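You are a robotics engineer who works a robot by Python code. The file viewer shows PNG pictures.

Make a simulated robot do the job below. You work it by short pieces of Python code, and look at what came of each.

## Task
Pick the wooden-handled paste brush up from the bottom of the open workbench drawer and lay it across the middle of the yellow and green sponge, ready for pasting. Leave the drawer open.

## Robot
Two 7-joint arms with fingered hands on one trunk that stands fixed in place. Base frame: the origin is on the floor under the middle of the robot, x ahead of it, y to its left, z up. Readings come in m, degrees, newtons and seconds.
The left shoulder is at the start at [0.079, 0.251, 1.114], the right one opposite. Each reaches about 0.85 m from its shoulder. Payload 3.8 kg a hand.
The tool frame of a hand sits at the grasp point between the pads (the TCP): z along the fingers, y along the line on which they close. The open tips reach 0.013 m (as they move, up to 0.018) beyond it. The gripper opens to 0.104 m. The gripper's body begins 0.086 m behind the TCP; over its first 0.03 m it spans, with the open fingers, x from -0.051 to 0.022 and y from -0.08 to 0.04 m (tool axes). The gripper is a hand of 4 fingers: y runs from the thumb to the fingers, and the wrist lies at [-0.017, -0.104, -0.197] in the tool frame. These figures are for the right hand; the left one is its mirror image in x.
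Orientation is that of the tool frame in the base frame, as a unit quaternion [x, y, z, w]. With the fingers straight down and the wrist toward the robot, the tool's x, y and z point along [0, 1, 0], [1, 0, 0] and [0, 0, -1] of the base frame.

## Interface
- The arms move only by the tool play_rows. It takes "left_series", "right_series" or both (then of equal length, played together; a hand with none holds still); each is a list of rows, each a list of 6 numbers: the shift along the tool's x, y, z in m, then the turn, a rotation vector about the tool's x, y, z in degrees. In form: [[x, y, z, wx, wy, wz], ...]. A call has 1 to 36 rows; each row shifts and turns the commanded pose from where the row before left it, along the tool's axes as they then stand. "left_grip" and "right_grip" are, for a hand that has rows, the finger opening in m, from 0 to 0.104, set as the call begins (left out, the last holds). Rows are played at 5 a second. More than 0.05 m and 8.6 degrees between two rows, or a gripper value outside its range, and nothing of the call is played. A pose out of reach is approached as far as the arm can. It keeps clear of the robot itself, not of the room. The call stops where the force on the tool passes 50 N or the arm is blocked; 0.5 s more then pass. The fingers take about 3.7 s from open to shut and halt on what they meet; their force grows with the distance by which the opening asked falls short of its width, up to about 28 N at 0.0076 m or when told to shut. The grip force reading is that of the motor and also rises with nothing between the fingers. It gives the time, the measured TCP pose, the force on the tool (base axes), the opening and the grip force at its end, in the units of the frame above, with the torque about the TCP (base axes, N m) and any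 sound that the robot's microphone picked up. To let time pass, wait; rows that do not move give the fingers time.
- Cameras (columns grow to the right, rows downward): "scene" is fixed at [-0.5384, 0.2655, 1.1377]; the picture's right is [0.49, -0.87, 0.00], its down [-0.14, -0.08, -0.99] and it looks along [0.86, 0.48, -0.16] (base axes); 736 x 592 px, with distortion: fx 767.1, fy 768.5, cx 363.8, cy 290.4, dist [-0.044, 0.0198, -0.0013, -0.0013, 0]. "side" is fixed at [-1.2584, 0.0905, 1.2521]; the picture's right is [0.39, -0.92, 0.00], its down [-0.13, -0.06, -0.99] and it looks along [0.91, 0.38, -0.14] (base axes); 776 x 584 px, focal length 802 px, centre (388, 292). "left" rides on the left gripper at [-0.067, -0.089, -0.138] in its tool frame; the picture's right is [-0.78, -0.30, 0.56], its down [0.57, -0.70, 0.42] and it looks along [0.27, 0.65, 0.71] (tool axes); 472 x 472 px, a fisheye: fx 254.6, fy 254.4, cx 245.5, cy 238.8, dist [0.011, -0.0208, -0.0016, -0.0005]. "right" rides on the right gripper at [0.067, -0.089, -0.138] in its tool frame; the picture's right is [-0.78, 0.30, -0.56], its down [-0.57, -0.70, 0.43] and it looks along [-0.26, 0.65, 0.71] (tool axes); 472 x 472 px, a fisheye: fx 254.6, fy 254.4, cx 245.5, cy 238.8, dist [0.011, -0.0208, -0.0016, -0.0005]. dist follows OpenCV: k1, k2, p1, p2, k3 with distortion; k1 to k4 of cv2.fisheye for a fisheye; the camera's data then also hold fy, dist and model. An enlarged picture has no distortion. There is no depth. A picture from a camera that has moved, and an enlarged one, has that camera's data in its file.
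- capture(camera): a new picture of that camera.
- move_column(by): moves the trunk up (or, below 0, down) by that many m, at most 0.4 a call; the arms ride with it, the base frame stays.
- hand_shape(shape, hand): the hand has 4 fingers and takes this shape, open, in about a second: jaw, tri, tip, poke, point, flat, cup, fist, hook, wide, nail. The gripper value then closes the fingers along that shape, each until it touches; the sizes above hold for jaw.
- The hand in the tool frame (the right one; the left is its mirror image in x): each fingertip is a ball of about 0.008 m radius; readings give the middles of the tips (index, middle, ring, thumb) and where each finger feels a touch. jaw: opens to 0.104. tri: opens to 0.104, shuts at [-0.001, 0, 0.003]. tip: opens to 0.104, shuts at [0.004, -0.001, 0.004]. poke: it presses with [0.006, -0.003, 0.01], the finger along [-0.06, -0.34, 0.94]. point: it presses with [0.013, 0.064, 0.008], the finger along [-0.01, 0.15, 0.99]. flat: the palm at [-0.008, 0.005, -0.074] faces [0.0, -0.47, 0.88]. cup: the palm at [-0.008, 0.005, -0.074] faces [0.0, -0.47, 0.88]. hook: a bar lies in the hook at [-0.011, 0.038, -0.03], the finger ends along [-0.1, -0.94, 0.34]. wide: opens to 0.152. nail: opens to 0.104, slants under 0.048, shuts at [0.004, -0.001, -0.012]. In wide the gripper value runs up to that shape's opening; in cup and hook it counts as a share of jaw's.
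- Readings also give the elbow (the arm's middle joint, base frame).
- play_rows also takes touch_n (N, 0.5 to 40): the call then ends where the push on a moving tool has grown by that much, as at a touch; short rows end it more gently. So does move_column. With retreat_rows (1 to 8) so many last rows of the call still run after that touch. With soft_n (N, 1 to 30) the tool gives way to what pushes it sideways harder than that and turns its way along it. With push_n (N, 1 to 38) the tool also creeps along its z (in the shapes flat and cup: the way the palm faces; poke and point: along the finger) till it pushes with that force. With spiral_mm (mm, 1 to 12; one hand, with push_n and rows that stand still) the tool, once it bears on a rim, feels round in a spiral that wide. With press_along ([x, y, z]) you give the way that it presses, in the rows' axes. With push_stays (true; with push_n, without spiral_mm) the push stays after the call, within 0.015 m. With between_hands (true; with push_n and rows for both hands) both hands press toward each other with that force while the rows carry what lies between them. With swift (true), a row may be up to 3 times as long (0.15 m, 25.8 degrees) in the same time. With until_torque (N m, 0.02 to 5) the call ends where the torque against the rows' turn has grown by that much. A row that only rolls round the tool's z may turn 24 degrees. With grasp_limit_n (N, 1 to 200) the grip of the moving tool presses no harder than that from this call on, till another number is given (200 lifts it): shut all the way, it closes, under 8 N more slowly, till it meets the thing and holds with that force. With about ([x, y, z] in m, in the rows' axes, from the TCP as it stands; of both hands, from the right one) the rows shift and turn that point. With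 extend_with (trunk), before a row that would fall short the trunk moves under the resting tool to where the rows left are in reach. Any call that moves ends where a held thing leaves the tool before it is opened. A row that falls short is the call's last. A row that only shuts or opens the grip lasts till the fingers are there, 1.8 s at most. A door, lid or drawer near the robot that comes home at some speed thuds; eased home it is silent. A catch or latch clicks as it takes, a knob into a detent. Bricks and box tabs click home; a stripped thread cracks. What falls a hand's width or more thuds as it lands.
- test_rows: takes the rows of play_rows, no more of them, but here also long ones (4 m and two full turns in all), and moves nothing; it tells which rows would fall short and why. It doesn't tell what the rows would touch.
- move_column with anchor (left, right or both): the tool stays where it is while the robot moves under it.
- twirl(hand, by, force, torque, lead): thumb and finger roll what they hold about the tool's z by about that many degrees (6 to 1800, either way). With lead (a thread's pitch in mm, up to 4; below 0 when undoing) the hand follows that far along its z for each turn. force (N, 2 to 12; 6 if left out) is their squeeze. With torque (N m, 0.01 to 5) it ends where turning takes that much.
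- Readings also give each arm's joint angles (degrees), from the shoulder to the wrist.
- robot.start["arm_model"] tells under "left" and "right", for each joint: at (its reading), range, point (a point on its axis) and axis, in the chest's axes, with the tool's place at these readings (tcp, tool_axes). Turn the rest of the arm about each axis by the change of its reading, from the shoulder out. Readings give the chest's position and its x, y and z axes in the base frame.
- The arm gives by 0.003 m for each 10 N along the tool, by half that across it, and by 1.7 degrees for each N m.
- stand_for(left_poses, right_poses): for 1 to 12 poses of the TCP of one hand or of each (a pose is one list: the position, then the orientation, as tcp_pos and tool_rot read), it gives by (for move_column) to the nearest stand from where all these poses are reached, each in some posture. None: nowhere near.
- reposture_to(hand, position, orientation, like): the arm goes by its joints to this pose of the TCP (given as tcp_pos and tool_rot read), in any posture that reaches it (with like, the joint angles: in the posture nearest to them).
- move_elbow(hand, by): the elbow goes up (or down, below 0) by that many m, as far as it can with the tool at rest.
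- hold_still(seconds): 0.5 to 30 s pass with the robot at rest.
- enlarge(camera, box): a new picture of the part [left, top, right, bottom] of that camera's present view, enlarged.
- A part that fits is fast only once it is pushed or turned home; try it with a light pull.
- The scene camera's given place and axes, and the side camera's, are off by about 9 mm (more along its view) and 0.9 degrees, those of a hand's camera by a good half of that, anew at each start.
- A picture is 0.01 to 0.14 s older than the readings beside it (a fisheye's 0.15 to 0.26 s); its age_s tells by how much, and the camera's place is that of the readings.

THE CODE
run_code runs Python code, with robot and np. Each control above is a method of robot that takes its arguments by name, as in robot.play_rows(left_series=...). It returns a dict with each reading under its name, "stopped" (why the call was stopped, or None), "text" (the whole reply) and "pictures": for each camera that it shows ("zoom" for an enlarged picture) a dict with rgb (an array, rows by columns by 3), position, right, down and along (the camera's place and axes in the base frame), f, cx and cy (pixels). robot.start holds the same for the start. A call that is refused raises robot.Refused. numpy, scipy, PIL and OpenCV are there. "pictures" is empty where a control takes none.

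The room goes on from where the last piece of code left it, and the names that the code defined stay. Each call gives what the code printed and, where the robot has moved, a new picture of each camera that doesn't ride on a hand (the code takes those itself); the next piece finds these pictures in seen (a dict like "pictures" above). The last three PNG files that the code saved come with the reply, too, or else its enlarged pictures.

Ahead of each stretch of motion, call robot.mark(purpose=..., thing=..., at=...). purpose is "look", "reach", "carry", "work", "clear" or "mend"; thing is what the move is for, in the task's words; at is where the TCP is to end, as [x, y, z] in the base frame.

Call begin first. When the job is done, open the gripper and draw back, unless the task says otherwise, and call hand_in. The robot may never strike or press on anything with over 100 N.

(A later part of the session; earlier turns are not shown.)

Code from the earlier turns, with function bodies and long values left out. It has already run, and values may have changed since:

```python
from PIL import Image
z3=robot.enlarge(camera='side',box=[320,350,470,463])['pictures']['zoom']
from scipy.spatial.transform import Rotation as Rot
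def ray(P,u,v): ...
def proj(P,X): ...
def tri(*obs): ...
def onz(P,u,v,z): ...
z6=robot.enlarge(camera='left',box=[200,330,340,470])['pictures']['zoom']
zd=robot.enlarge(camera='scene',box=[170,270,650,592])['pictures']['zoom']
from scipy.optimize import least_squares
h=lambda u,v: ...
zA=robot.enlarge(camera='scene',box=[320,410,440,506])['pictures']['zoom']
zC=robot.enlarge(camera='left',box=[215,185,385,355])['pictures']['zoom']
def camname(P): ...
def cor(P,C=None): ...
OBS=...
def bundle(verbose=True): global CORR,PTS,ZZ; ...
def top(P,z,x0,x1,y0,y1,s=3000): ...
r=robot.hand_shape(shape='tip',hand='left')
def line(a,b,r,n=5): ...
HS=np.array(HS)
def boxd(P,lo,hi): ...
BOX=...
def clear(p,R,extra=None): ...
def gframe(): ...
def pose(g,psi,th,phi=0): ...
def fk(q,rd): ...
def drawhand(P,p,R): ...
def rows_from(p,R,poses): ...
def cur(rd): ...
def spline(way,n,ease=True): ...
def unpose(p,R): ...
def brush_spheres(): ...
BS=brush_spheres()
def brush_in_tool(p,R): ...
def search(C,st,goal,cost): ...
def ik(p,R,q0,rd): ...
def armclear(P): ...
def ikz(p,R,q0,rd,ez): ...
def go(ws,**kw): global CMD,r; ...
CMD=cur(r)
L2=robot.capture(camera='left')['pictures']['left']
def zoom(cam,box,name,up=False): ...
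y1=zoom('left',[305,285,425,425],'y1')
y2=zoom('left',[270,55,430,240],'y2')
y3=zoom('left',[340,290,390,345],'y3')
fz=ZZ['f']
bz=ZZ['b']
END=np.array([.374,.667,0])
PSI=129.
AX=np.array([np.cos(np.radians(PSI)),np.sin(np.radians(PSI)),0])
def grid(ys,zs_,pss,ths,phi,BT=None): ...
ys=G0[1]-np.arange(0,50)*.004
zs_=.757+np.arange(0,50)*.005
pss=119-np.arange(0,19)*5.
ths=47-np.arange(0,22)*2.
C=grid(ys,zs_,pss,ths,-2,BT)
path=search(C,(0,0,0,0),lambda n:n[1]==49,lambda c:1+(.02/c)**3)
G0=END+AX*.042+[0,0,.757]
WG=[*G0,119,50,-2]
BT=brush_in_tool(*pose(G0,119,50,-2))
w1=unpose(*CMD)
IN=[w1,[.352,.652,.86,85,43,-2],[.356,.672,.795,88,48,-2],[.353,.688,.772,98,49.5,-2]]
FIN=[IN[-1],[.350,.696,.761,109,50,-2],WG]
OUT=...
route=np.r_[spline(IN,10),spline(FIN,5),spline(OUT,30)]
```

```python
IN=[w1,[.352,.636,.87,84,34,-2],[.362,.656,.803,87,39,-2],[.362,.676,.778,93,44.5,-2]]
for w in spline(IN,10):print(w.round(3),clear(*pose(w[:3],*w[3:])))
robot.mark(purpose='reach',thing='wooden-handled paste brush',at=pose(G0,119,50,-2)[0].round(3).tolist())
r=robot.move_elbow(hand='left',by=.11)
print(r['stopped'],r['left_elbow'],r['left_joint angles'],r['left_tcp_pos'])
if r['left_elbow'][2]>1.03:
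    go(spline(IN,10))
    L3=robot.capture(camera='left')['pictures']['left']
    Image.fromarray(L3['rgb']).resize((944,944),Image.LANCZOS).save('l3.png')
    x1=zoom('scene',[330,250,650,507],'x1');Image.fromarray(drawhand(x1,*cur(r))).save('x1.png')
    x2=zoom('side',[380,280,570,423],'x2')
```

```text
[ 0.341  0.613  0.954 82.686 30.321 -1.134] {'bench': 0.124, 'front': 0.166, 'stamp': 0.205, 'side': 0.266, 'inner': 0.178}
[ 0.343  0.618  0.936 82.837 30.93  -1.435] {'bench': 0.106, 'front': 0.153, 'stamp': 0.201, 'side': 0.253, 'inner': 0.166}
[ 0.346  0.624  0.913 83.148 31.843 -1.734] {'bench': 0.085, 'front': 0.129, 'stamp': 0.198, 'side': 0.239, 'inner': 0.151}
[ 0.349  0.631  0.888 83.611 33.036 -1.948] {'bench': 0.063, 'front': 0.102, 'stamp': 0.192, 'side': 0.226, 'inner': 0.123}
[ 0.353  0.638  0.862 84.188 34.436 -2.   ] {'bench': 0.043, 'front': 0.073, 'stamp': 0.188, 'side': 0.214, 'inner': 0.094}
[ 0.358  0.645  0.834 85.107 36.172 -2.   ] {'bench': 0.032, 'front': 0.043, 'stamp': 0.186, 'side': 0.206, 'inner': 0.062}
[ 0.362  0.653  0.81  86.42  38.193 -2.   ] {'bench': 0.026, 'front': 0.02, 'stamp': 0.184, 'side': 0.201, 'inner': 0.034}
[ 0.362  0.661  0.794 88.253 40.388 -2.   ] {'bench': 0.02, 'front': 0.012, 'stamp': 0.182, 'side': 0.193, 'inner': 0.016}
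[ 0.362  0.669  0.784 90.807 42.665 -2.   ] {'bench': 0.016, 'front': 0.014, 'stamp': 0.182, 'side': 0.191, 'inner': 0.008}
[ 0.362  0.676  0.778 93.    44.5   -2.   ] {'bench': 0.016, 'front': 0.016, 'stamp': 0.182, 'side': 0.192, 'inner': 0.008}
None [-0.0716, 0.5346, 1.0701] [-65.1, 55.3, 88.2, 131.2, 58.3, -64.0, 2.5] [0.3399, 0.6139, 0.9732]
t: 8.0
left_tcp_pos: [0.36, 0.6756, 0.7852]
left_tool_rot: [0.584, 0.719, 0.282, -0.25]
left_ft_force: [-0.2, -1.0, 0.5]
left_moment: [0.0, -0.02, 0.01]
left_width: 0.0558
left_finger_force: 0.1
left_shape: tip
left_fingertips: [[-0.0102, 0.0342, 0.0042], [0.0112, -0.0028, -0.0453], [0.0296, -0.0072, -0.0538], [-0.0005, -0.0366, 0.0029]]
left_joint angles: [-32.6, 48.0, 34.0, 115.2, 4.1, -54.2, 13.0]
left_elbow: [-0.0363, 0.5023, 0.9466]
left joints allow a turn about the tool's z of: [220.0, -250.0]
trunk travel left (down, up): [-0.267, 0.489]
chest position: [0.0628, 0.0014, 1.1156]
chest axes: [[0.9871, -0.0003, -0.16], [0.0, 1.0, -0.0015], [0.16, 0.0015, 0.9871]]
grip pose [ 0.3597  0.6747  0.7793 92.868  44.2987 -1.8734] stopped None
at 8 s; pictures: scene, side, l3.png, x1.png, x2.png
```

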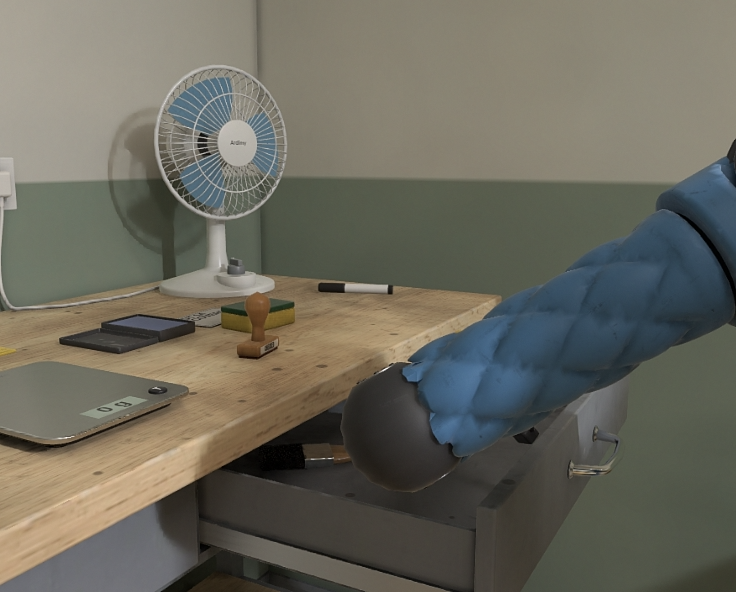

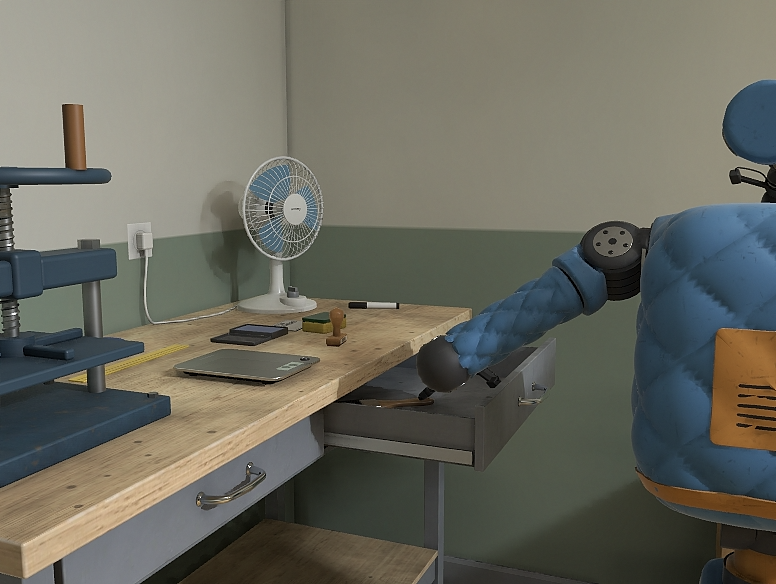

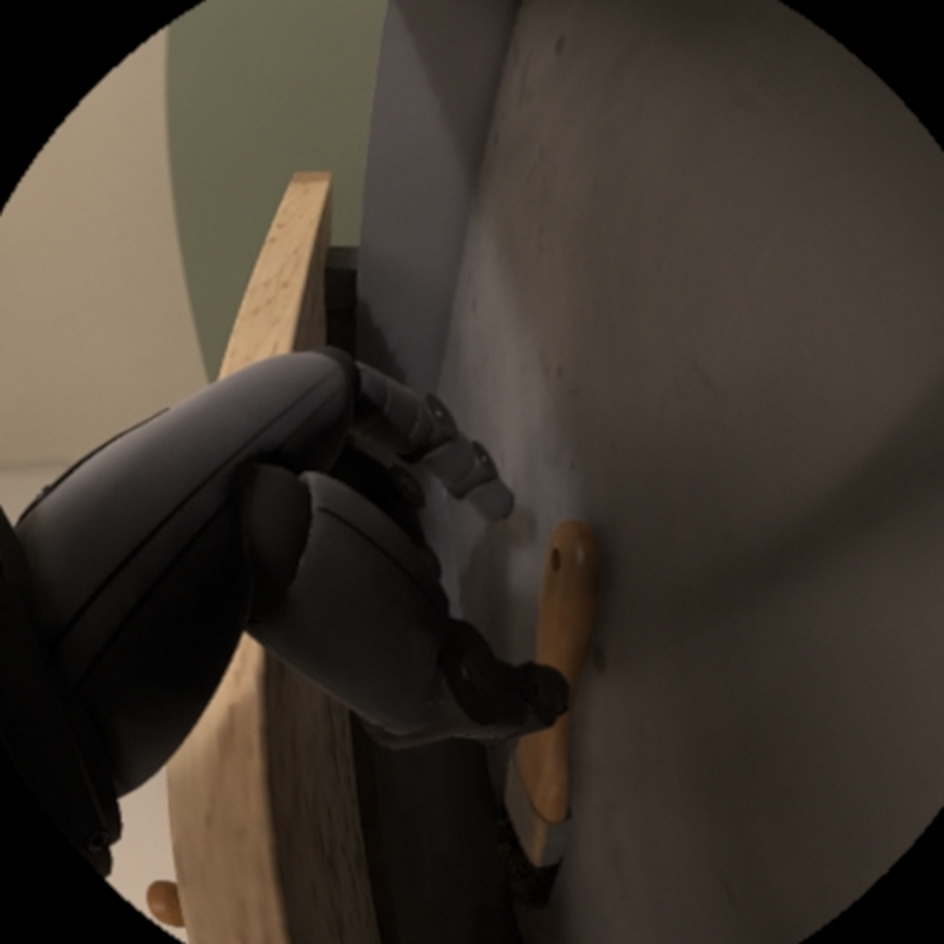

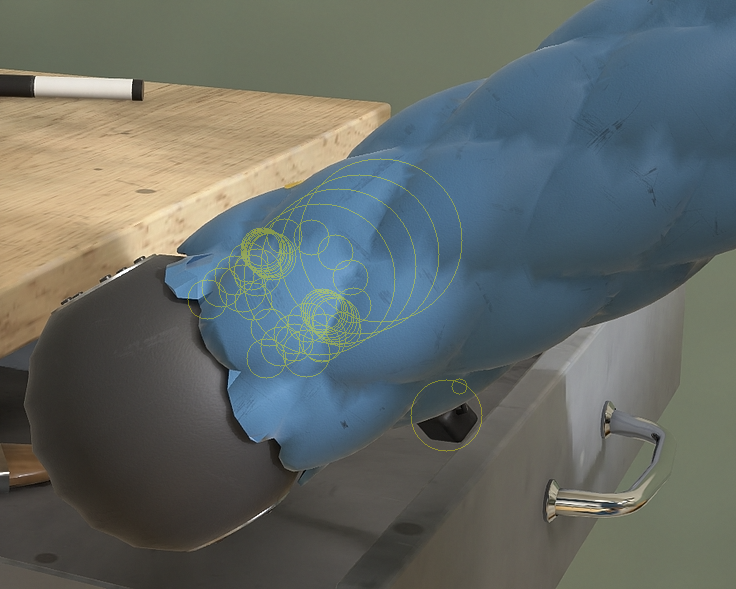

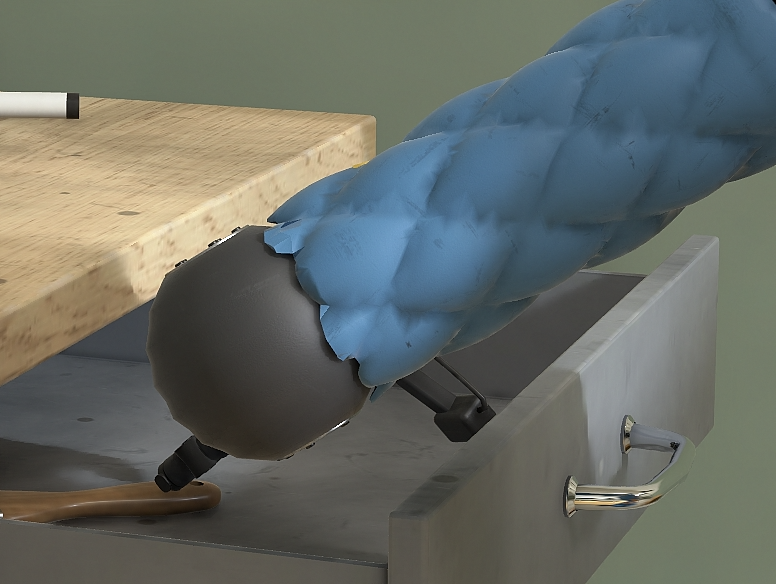

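```python
y4=zoom('left',[230,240,330,370],'y4')
im=y4['rgb'].astype(float);im=(255*(im/im.max())**.7).astype(np.uint8);Image.fromarray(im).resize((944,944),Image.LANCZOS).save('y4.png')
for n in('hole','sE'):print(n,(proj(cor(y4),PTS[n][0])*2+.5).round(0))
p,R=cur(r);tp=R.apply(r['left_fingertips'])+p;print(tp,(proj(cor(y4),tp[[0,3]])*2+.5).round(0),proj(cor(x2),tp[[0,3]]))
for ez in(.87,.89,.91,.93,.96,1.0):
    q=ikz(*pose(G0,119,50,-2),np.array(r['left_joint angles']),r,ez);P=fk(q,r)[2];print(q.round(0),P[3].round(3),armclear(P))
```

```text
hole [[433. 249.]]
sE [[585. 593.]]
[[0.39538299 0.67683557 0.77904879]
 [0.35645774 0.65138512 0.82503042]
 [0.34884873 0.65761468 0.84329146]
 [0.32411359 0.67145853 0.77862477]] [[236.  35.]
 [385. 649.]] [[214.80238017 438.86676442]
 [179.2786609  472.9117652 ]]
[ -8.  38.  22. 104. -19. -76.  16.] [0.034 0.459 0.87 ] {'bench': 0.144, 'front': -0.04, 'stamp': 0.263, 'side': -0.015, 'inner': -0.018}
[-10.  44.  19. 104. -16. -77.  22.] [0.03 0.48 0.89] {'bench': 0.144, 'front': -0.019, 'stamp': 0.261, 'side': 0.003, 'inner': 0.002}
[-13.  49.  16. 104. -13. -79.  27.] [0.029 0.497 0.91 ] {'bench': 0.144, 'front': 0.006, 'stamp': 0.256, 'side': 0.023, 'inner': 0.024}
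[-14.  53.  13. 104. -10. -80.  33.] [0.031 0.513 0.93 ] {'bench': 0.138, 'front': 0.017, 'stamp': 0.252, 'side': 0.043, 'inner': 0.027}
[-17.  60.   9. 104.  -6. -81.  40.] [0.037 0.532 0.96 ] {'bench': 0.126, 'front': 0.017, 'stamp': 0.244, 'side': 0.073, 'inner': 0.027}
[-19.  69.   4. 104.  -1. -82.  50.] [0.051 0.552 1.   ] {'bench': 0.126, 'front': 0.017, 'stamp': 0.232, 'side': 0.112, 'inner': 0.027}
at 8 s; pictures: y4.png
```

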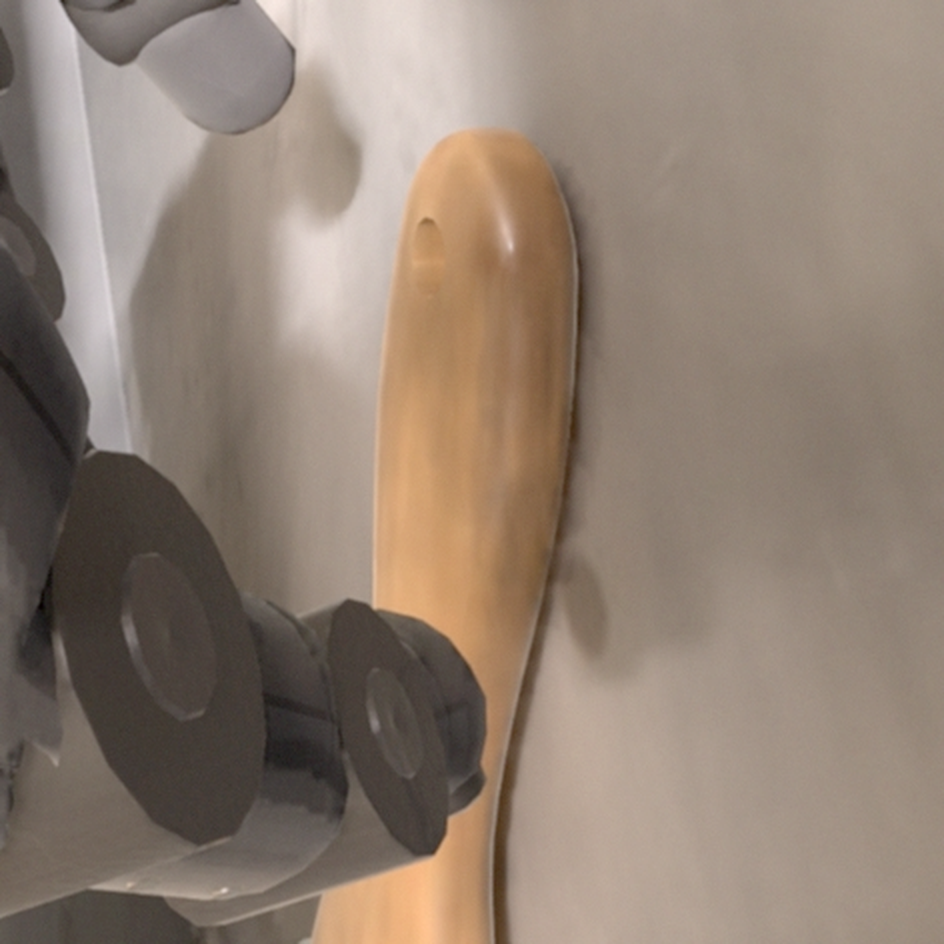

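```python
G0=END+AX*.042+[0,0,.7555]
FIN=[unpose(*CMD),[.357,.688,.766,101,47.5,-1.5],[.351,.697,.759,111,49.3,-1],[G0[0]+.001,G0[1]+.0005,G0[2],119,50,-1]]
N=np.cross([0,0,1],AX)
for w in spline(FIN,8):
    p,R=pose(w[:3],*w[3:]);tp=(R.apply(r['left_fingertips'])+p)[[0,3]];print(w.round(3),min(clear(p,R).items(),key=lambda a:a[1]),((tp-END)@N).round(3),tp[:,2].round(4))
r=robot.move_elbow(hand='left',by=.08)
print(r['stopped'],r['left_elbow'],r['left_joint angles'],r['left_tcp_pos'])
def hp(name,box=None):
    z=robot.capture(camera='left')['pictures']['left'] if box is None else robot.enlarge(camera='left',box=box)['pictures']['zoom']
    im=z['rgb'].astype(float);im=(255*(im/im.max())**.7).astype(np.uint8);Image.fromarray(im).resize((944,944),Image.LANCZOS).save(name+'.png');return z
if r['left_elbow'][2]>1.0:
    go(spline(FIN,8),touch_n=5)
    y5=hp('y5',[200,220,340,400])
    x2=zoom('side',[340,300,570,473],'x2')
    print(armclear(fk(r['left_joint angles'],r)[2]))
```

```text
[ 0.361  0.68   0.774 95.064 45.434 -1.861] ('inner', 0.008) [-0.027  0.033] [0.7741 0.7736]
[ 0.359  0.684  0.77  98.037 46.605 -1.673] ('inner', 0.008) [-0.03   0.032] [0.7695 0.7687]
[  0.357   0.689   0.765 101.666  47.662  -1.461] ('inner', 0.008) [-0.032  0.032] [0.7654 0.7644]
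[  0.354   0.693   0.762 105.698  48.508  -1.198] ('inner', 0.008) [-0.034  0.033] [0.7624 0.761 ]
[  0.352   0.696   0.76  109.79   49.15   -1.013] ('inner', 0.009) [-0.035  0.033] [0.76   0.7584]
[  0.35    0.698   0.758 113.574  49.582  -1.   ] ('inner', 0.01) [-0.036  0.034] [0.7581 0.7564]
[  0.349   0.7     0.756 116.751  49.863  -1.   ] ('inner', 0.01) [-0.036  0.034] [0.7567 0.755 ]
[  0.349   0.7     0.755 119.     50.     -1.   ] ('inner', 0.011) [-0.036  0.034] [0.7559 0.7542]
None [-0.0238, 0.5466, 1.0217] [-49.4, 62.1, 35.7, 115.3, 0.9, -53.6, 35.6] [0.3626, 0.6752, 0.7852]
t: 11.3
left_tcp_pos: [0.3491, 0.7001, 0.7641]
left_tool_rot: [0.397, 0.815, 0.25, -0.34]
left_ft_force: [-0.4, -0.2, 0.5]
left_moment: [-0.02, 0.02, 0.05]
left_width: 0.0561
left_finger_force: 0.1
left_shape: tip
left_fingertips: [[-0.0102, 0.0342, 0.0042], [0.0112, -0.0028, -0.0453], [0.0296, -0.0072, -0.0538], [-0.0005, -0.0366, 0.0029]]
left_touch: [-, -, -, [-0.0035, -0.0421, 0.0137]]
left_joint angles: [-20.3, 67.2, 6.0, 105.3, -2.9, -81.8, 49.1]
left_elbow: [0.044, 0.5484, 0.994]
left joints allow a turn about the tool's z of: [130.0, -160.0]
trunk travel left (down, up): [-0.267, 0.489]
chest position: [0.0632, 0.0014, 1.1156]
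chest axes: [[0.9871, -0.0002, -0.1602], [0.0, 1.0, -0.0016], [0.1602, 0.0015, 0.9871]]
grip pose [  0.349    0.6997   0.7581 118.9215  49.9377  -1.0618] stopped None
{'bench': 0.125, 'front': 0.016, 'stamp': 0.236, 'side': 0.104, 'inner': 0.026}
at 11 s; pictures: scene, side, y5.png, x2.png
```

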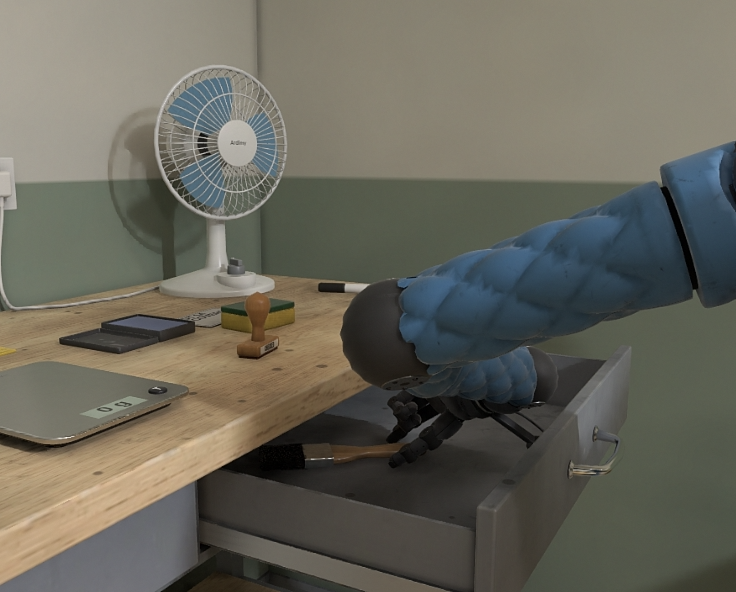

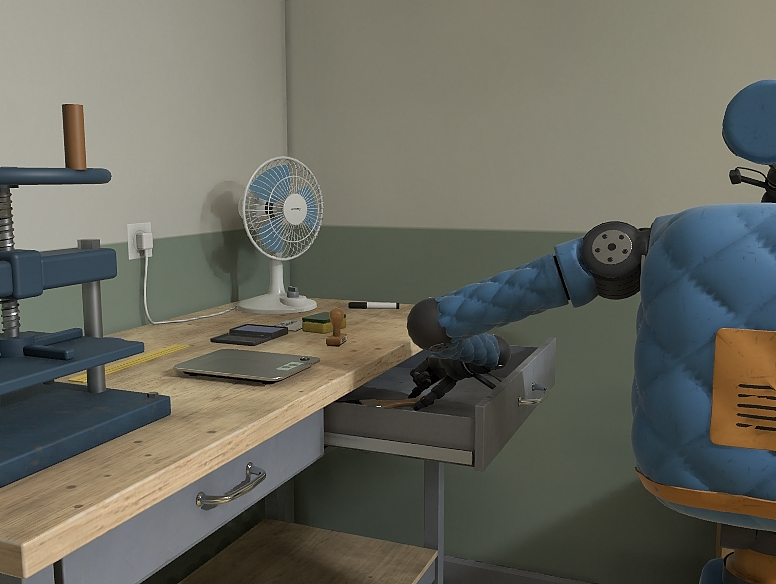

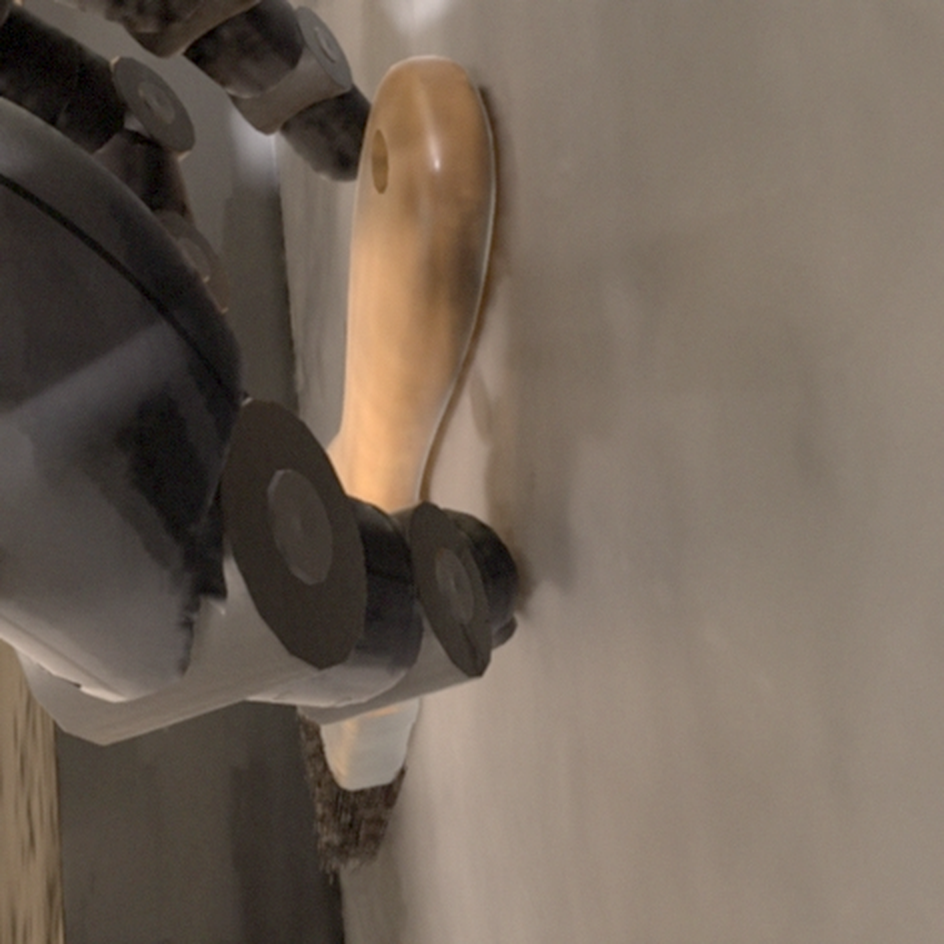

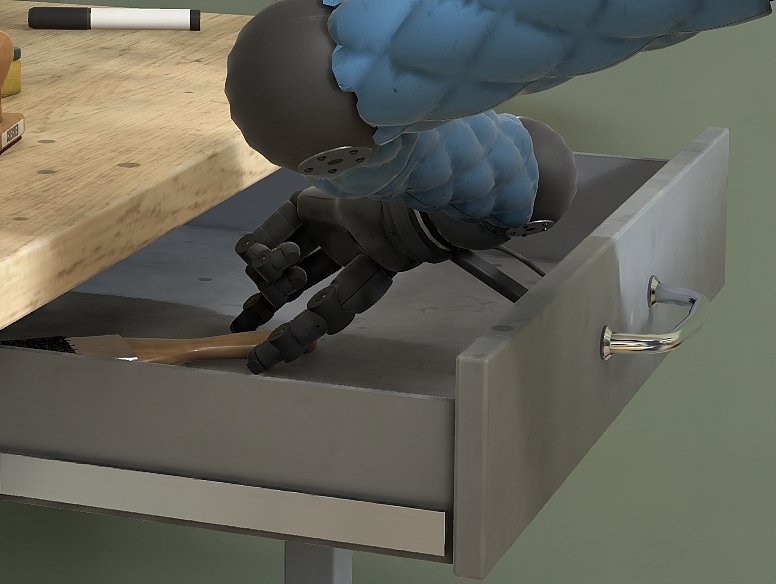

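```python
p,R=cur(r);print('touch z',R.apply([-0.0035,-0.0421,0.0137])+p)
w=unpose(*CMD);w2=w.copy();w2[5]=-3.5;w2[2]-=.0003
go(np.r_[spline([w,w2],3),[w2]*6],left_grip=0.0)
y6=hp('y6',[200,220,340,400])
x3=zoom('scene',[240,380,480,530],'x3')
```

```text
touch z [0.3114114  0.68414622 0.74685482]
t: 13.5
left_tcp_pos: [0.3491, 0.6998, 0.7636]
left_tool_rot: [0.404, 0.812, 0.236, -0.349]
left_ft_force: [-0.3, -0.2, 0.9]
left_mean force: [0.15, -0.03, 1.0]
left_moment: [0.0, 0.03, -0.01]
left_width: 0.0208
left_finger_force: 12.3
left_shape: tip
left_fingertips: [[-0.0087, 0.0156, 0.0041], [0.0112, -0.0032, -0.0533], [0.0305, -0.0069, -0.0615], [0.0007, -0.023, 0.0025]]
left_touch: [[-0.008, 0.0101, 0.004], -, -, [-0.0021, -0.0191, 0.0036]]
left_joint angles: [-19.4, 67.7, 5.6, 104.8, -0.6, -81.9, 47.1]
left_elbow: [0.0508, 0.5492, 0.9961]
left joints allow a turn about the tool's z of: [130.0, -160.0]
trunk travel left (down, up): [-0.267, 0.489]
chest position: [0.0631, 0.0014, 1.1157]
chest axes: [[0.9871, -0.0002, -0.1602], [0.0, 1.0, -0.0015], [0.1602, 0.0015, 0.9871]]
grip pose [  0.3488   0.6993   0.7576 118.9315  49.8563  -3.1576] stopped None
at 13 s; pictures: scene, side, y6.png, x3.png
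```

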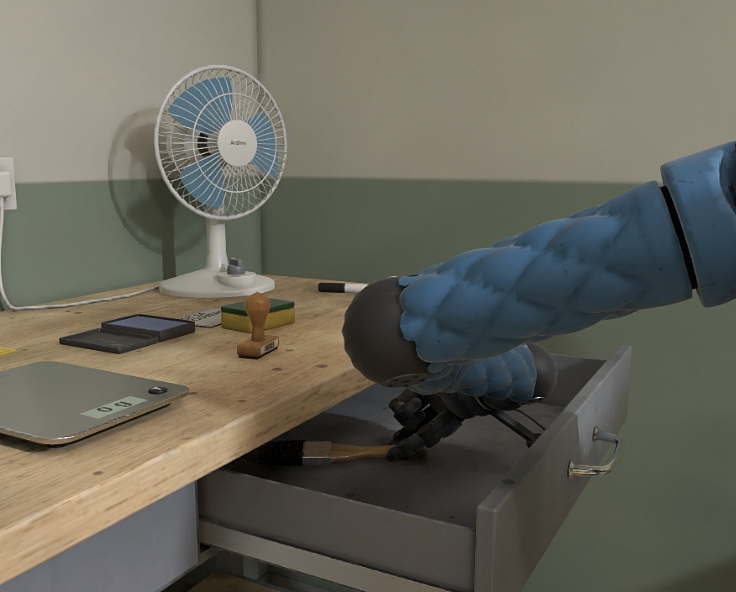

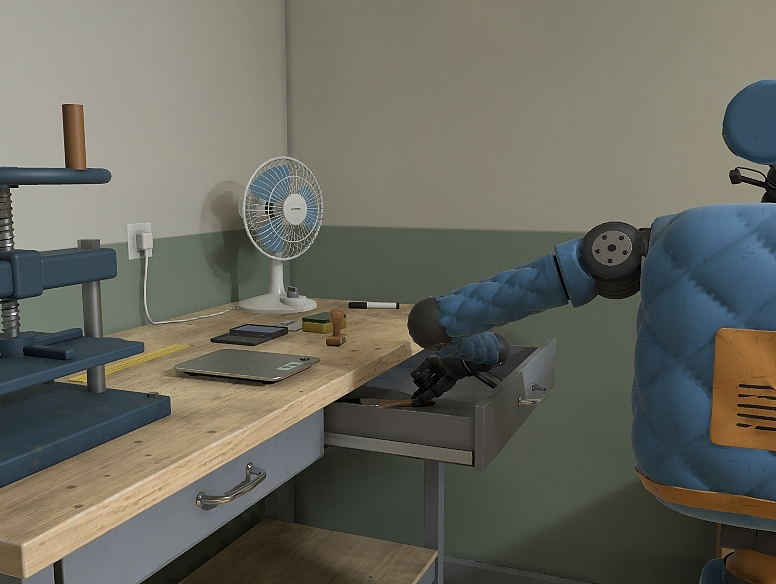

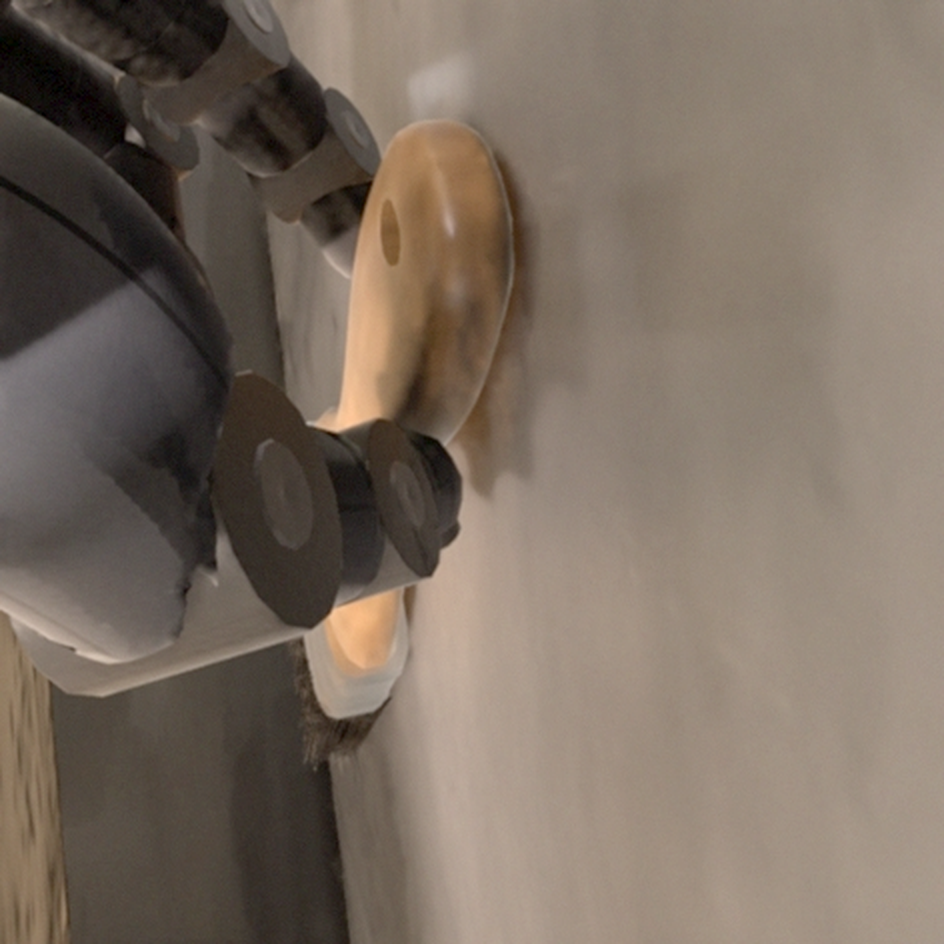

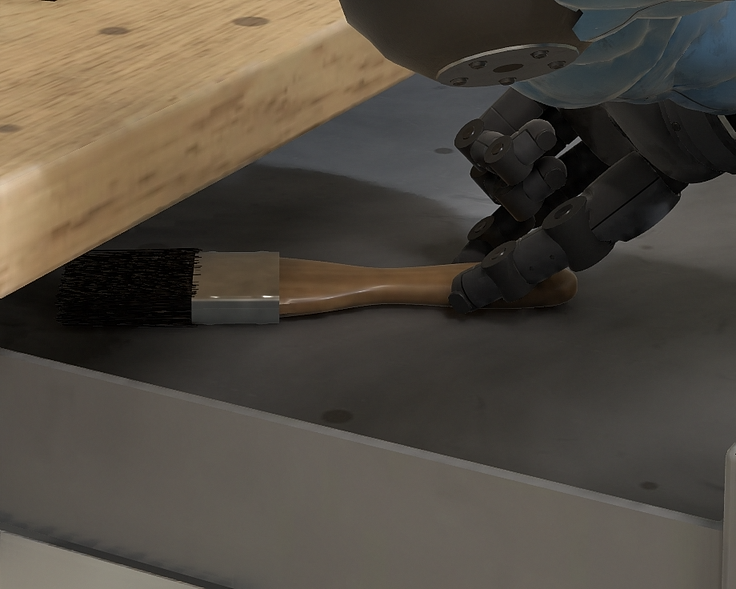

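```python
fn=onz(cor(x3),279,297,.7605);bn=onz(cor(x3),192,299,.7605);ho=onz(cor(y6),*h(390,232),.7615);tn=onz(cor(x3),56,303,.7605)
print(fn,bn,tn,ho,np.degrees(np.arctan2(*(tn-fn)[1::-1])))
# brush-frame coordinates of landmarks (s along, n left, up from mid-plane)
O0=END+[0,0,fz+.0075];B0=np.stack([AX,N,[0,0,1]],1)
LM={n:B0.T@(PTS[n][0]-O0) for n in('hole','fn')};print(LM)
LM['bn']=LM['fn']+[.036,0,0]
def fitbrush(obs,x0,prior=(1,1,1,1,1,1)):
    def f(x):
        Rb=Rot.from_euler('ZYX',x[3:],degrees=True);e=[]
        for n,P,u,v in obs:
            o,d=ray(cor(P),u,v);e+=list(np.cross(Rb.apply(LM[n])+x[:3]-o,d)/.0007)
        return np.r_[e,(x-x0)/np.array([.01,.01,.01,10,10,5])*prior]
    s=least_squares(f,x0);return s.x,np.abs(s.fun[:-6]).max()*.7
xb,e=fitbrush([('fn',x3,279,297),('bn',x3,192,299),('hole',y6,*h(390,232))],np.r_[O0,120,0,0]);print(xb.round(4),e)
def set_inhand(xb):
    global BT,BO,BR
    p,R=cur(r);Rb=Rot.from_euler('ZYX',xb[3:],degrees=True)
    BO=R.inv().apply(xb[:3]-p);BR=R.inv()*Rb;BT=np.c_[BR.apply(BS[:,:3])+BO,BS[:,3]]
set_inhand(xb)
w=unpose(*CMD)
O1=[w,[.349,.698,.762,108,50,-3.5],[.352,.689,.770,93,49.5,-3.5],[.355,.678,.778,83,48,-3.5]]
for w in spline(O1,9):
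    p,R=pose(w[:3]+[0,0,.002],*w[3:]);print(w.round(3),min(clear(p,R).items(),key=lambda a:a[1]),((R.apply(BT[:,:3])+p)[:,2].min()-.0078-fz).round(3))
```

```text
[0.2771 0.758  0.7605] [0.2573 0.7891 0.7605] [0.2259 0.8368 0.7605] [0.3589 0.6712 0.7615] 123.0136434696252
{'hole': array([ 0.01268016, -0.00023147,  0.00657961]), 'fn': array([0.12913009, 0.02423715, 0.00557961])}
[  0.366    0.6639   0.7539 125.3338  -1.4254   0.3152] 0.2796346953136686
[  0.349   0.7     0.757 116.373  50.     -3.5  ] ('bench', 0.011) 0.0
[  0.349   0.699   0.759 112.707  50.     -3.5  ] ('inner', 0.011) 0.002
[  0.349   0.698   0.762 108.298  50.     -3.5  ] ('inner', 0.011) 0.005
[  0.35    0.696   0.764 103.439  49.944  -3.5  ] ('bench', 0.013) 0.008
[ 0.351  0.693  0.767 98.43  49.775 -3.5  ] ('inner', 0.014) 0.01
[ 0.352  0.689  0.77  93.587 49.533 -3.5  ] ('bench', 0.016) 0.013
[ 0.353  0.685  0.773 89.212 49.11  -3.5  ] ('bench', 0.017) 0.016
[ 0.354  0.681  0.776 85.588 48.502 -3.5  ] ('bench', 0.018) 0.02
[ 0.355  0.678  0.778 83.    48.    -3.5  ] ('bench', 0.02) 0.021
at 13 s; pictures: none, as the robot has not moved
```

```python
robot.mark(purpose='carry',thing='wooden-handled paste brush',at=[0.345,0.85,0.947])
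go(spline(O1,9))
y7=hp('y7',[200,220,340,400])
x4=zoom('scene',[240,350,480,500],'x4')
print({n:(proj(cor(y7),cur(r)[1].apply(BR.apply(v)+BO)+cur(r)[0])*2+.5).round(0) for n,v in LM.items()})
```

```text
t: 15.8
left_tcp_pos: [0.3548, 0.6775, 0.7874]
left_tool_rot: [0.639, 0.653, 0.32, -0.251]
left_ft_force: [-0.3, 0.3, -0.8]
left_moment: [-0.06, 0.0, 0.01]
left_width: 0.0212
left_finger_force: 12.6
left_shape: tip
left_fingertips: [[-0.0087, 0.0156, 0.0041], [0.0113, -0.0024, -0.0568], [0.0297, -0.0046, -0.0639], [-0.0003, -0.0228, 0.0031]]
left_touch: [[-0.0079, 0.0103, 0.0029], -, -, [-0.0033, -0.0184, 0.0033]]
left_joint angles: [-52.0, 56.6, 39.1, 115.2, -0.9, -42.0, 25.1]
left_elbow: [-0.0533, 0.5284, 1.0172]
left joints allow a turn about the tool's z of: [230.0, -360.0]
trunk travel left (down, up): [-0.267, 0.489]
chest position: [0.0629, 0.0015, 1.1157]
chest axes: [[0.9871, -0.0003, -0.16], [0.0, 1.0, -0.0017], [0.16, 0.0016, 0.9871]]
grip pose [ 0.3542  0.6771  0.7814 83.0104 48.0118 -3.2157] stopped None
{'hole': array([[400., 242.]]), 'fn': array([[352., 722.]]), 'bn': array([[334., 775.]])}
at 16 s; pictures: scene, side, y7.png, x4.png
```

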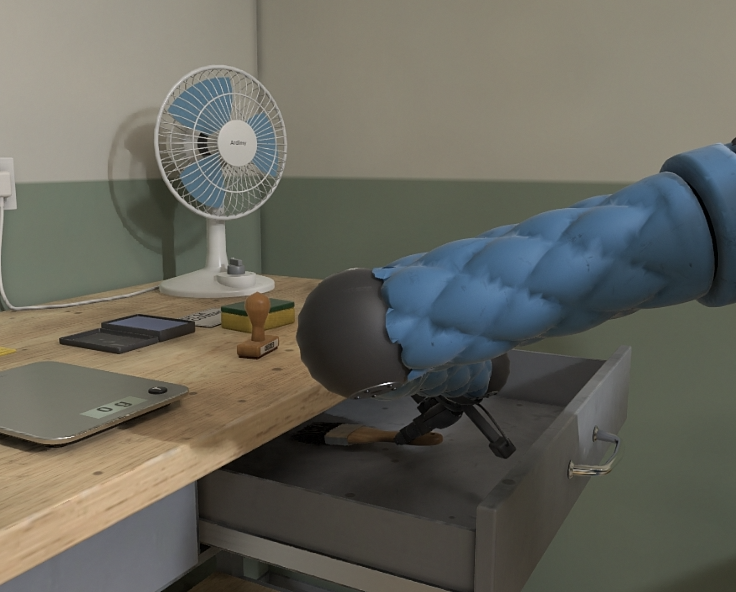

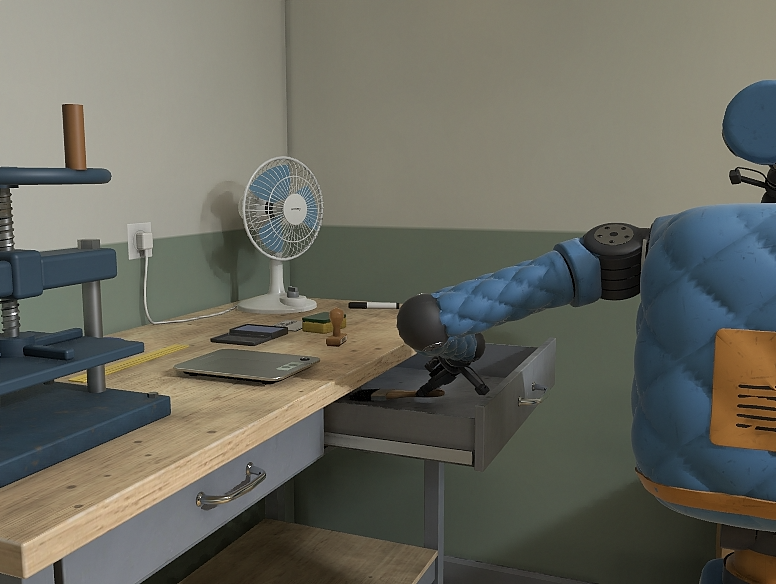

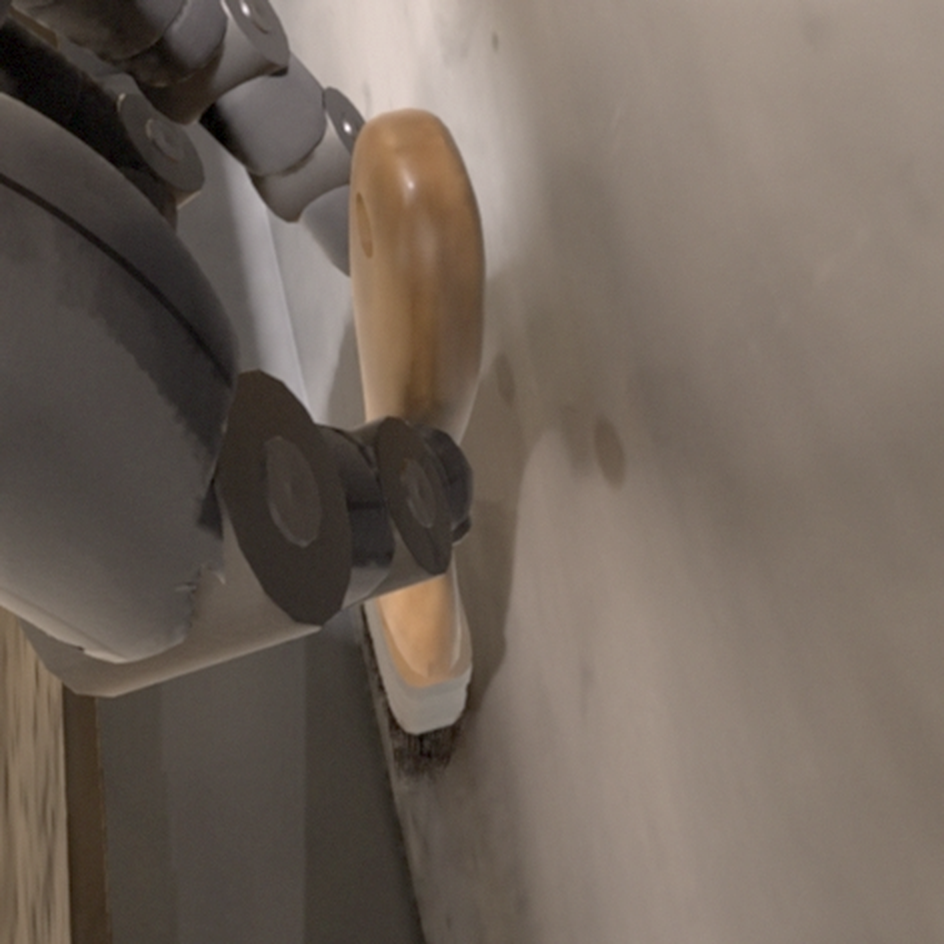

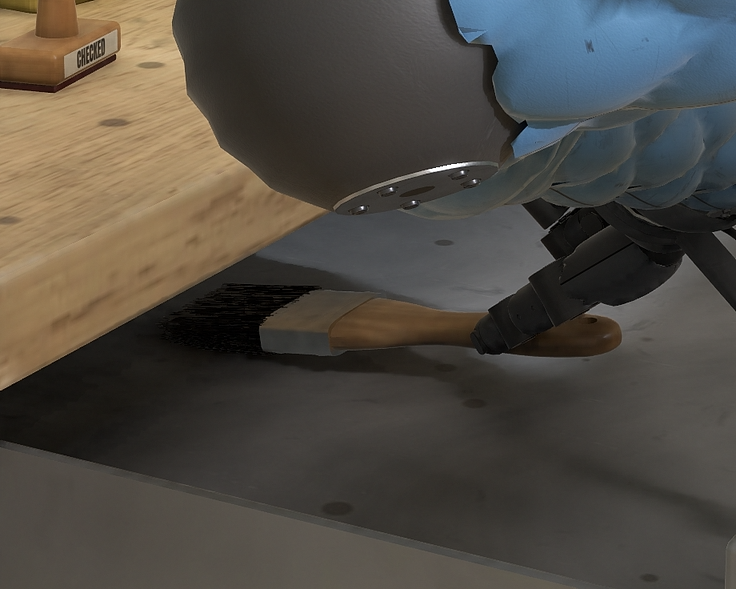

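```python
x5=zoom('side',[335,360,465,430],'x5')
x6=zoom('scene',[280,400,400,470],'x6')
p,R=cur(r);x0=np.r_[R.apply(BO)+p,(R*BR).as_euler('ZYX',degrees=True)];print('if rigid',x0.round(4))
xb,e=fitbrush([('fn',x4,327,333),('bn',x4,261,329),('hole',x4,590,320),('hole',y7,*h(363,224)),('fn',y7,*h(408,688)),('bn',y7,*h(408,732))],x0);print(xb.round(4),e)
Rb=Rot.from_euler('ZYX',xb[3:],degrees=True);print('tip bottom',Rb.apply([.222,0,-.007])+xb[:3],fz)
print('grip in brush frame',Rb.inv().apply(R.apply(np.array(r['left_fingertips'])[[0,3]])+p-xb[:3]))
```

```text
if rigid [ 0.3475  0.6382  0.779  89.5128  0.3981  0.5798]
[ 3.47100e-01  6.33000e-01  7.85100e-01  8.84396e+01  8.70270e+00
 -3.78000e-02] 2.132710223642586
tip bottom [0.35306171 0.85130486 0.74455847] 0.747420393907312
grip in brush frame [[ 0.04229172 -0.02291155  0.00109075]
 [ 0.04644621  0.01600149  0.00491629]]
at 16 s; pictures: x5.png, x6.png
```

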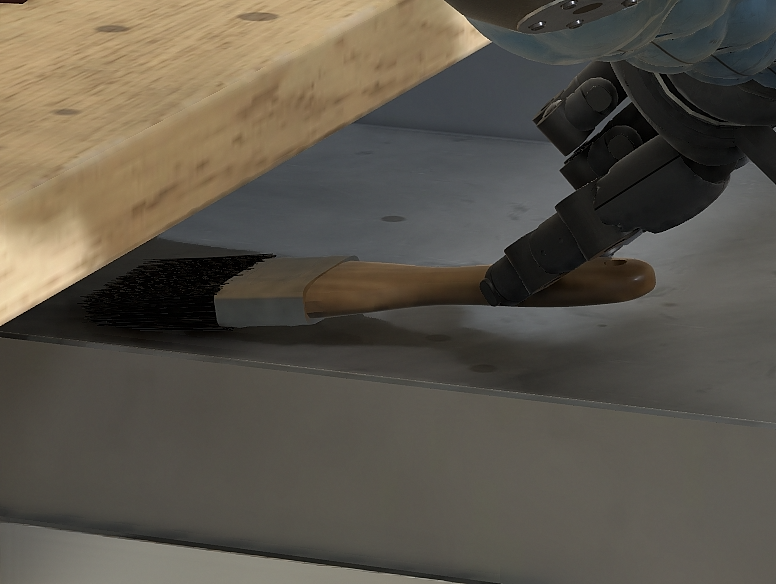

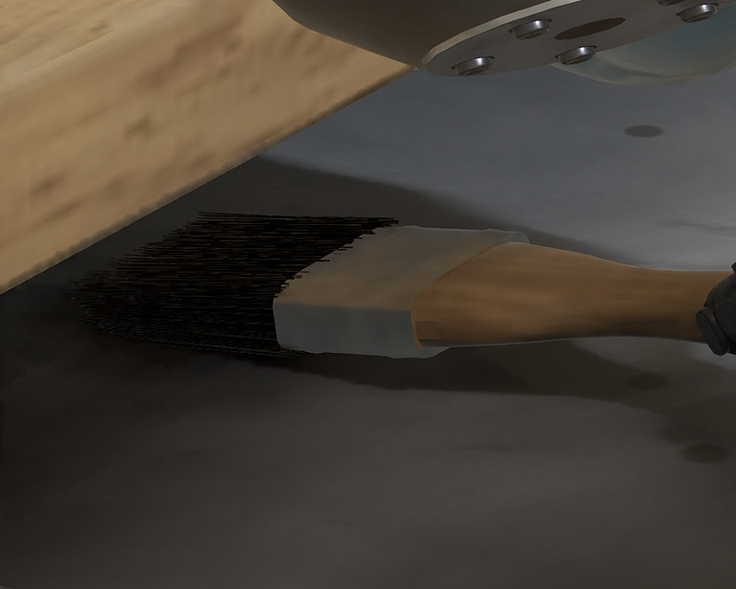

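```python
c=robot.capture(camera='side');print([k for k in c if k!='pictures'],c['text'][:300])
for ps in(30,40,50,60):
    for y in(.53,.545,.56):
        a=np.radians(ps+5);g2=np.array([.36,y,.757])+.088*np.array([np.cos(a),np.sin(a),0])
        print(ps,y,'tip y',round(y+.18*np.sin(a)+.029*np.cos(a),3),[(th,min(clear(*pose([.36,y,.757],ps,th,-3)).values())) for th in(15,25,35,45)],'regrip',[(th,min(clear(*pose(g2,ps+5,th,-3)).values())) for th in(40,45,50)])
for th in(35,40,45,50):
    p,R=pose([.355,.936,.941],83,th,-3)
    print(th,np.linalg.norm(R.apply([.017,-.104,-.197])+p-[.079,.251,1.114]).round(3),clear(p,R),ikz(p,R,np.array([-30,60,70,70,60,-40,-50.]),r,1.04).round(0))
```

```text
['stopped', 'text', 'taken'] taken
30 0.53 tip y 0.657 [(15, -0.0), (25, -0.009), (35, -0.017), (45, -0.022)] regrip [(40, 0.028), (45, 0.025), (50, 0.022)]
30 0.545 tip y 0.672 [(15, 0.014), (25, 0.005), (35, -0.002), (45, -0.008)] regrip [(40, 0.043), (45, 0.04), (50, 0.037)]
30 0.56 tip y 0.687 [(15, 0.028), (25, 0.02), (35, 0.013), (45, 0.007)] regrip [(40, 0.039), (45, 0.044), (50, 0.05)]
40 0.53 tip y 0.678 [(15, 0.0), (25, -0.01), (35, -0.018), (45, -0.021)] regrip [(40, 0.035), (45, 0.031), (50, 0.028)]
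40 0.545 tip y 0.693 [(15, 0.014), (25, 0.003), (35, -0.006), (45, -0.014)] regrip [(40, 0.05), (45, 0.046), (50, 0.043)]
40 0.56 tip y 0.708 [(15, 0.028), (25, 0.018), (35, 0.009), (45, 0.001)] regrip [(40, 0.053), (45, 0.06), (50, 0.058)]
50 0.53 tip y 0.694 [(15, 0.001), (25, -0.01), (35, -0.025), (45, -0.022)] regrip [(40, 0.02), (45, 0.017), (50, 0.014)]
50 0.545 tip y 0.709 [(15, 0.015), (25, 0.002), (35, -0.012), (45, -0.026)] regrip [(40, 0.035), (45, 0.032), (50, 0.029)]
50 0.56 tip y 0.724 [(15, 0.029), (25, 0.017), (35, -0.002), (45, -0.011)] regrip [(40, 0.05), (45, 0.047), (50, 0.044)]
60 0.53 tip y 0.705 [(15, 0.003), (25, -0.01), (35, -0.018), (45, -0.026)] regrip [(40, 0.001), (45, -0.003), (50, -0.006)]
60 0.545 tip y 0.72 [(15, 0.016), (25, -0.008), (35, -0.018), (45, -0.02)] regrip [(40, 0.016), (45, 0.012), (50, 0.009)]
60 0.56 tip y 0.735 [(15, 0.024), (25, -0.005), (35, -0.022), (45, -0.023)] regrip [(40, 0.031), (45, 0.027), (50, 0.024)]
35 0.609 {'bench': 0.064, 'front': 0.344, 'stamp': 0.032, 'side': 0.261, 'inner': 0.347} [ 49.  67.  47.  35.  33. -66. -87.]
40 0.595 {'bench': 0.062, 'front': 0.332, 'stamp': 0.022, 'side': 0.25, 'inner': 0.335} [ 10.  73.  44.  45.  66. -53. -75.]
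45 0.583 {'bench': 0.059, 'front': 0.321, 'stamp': 0.017, 'side': 0.24, 'inner': 0.324} [-11.  73.  51.  52.  73. -44. -71.]
50 0.572 {'bench': 0.056, 'front': 0.312, 'stamp': 0.016, 'side': 0.23, 'inner': 0.314} [-23.  72.  55.  57.  74. -36. -68.]
at 16 s; pictures: none, as the robot has not moved
```

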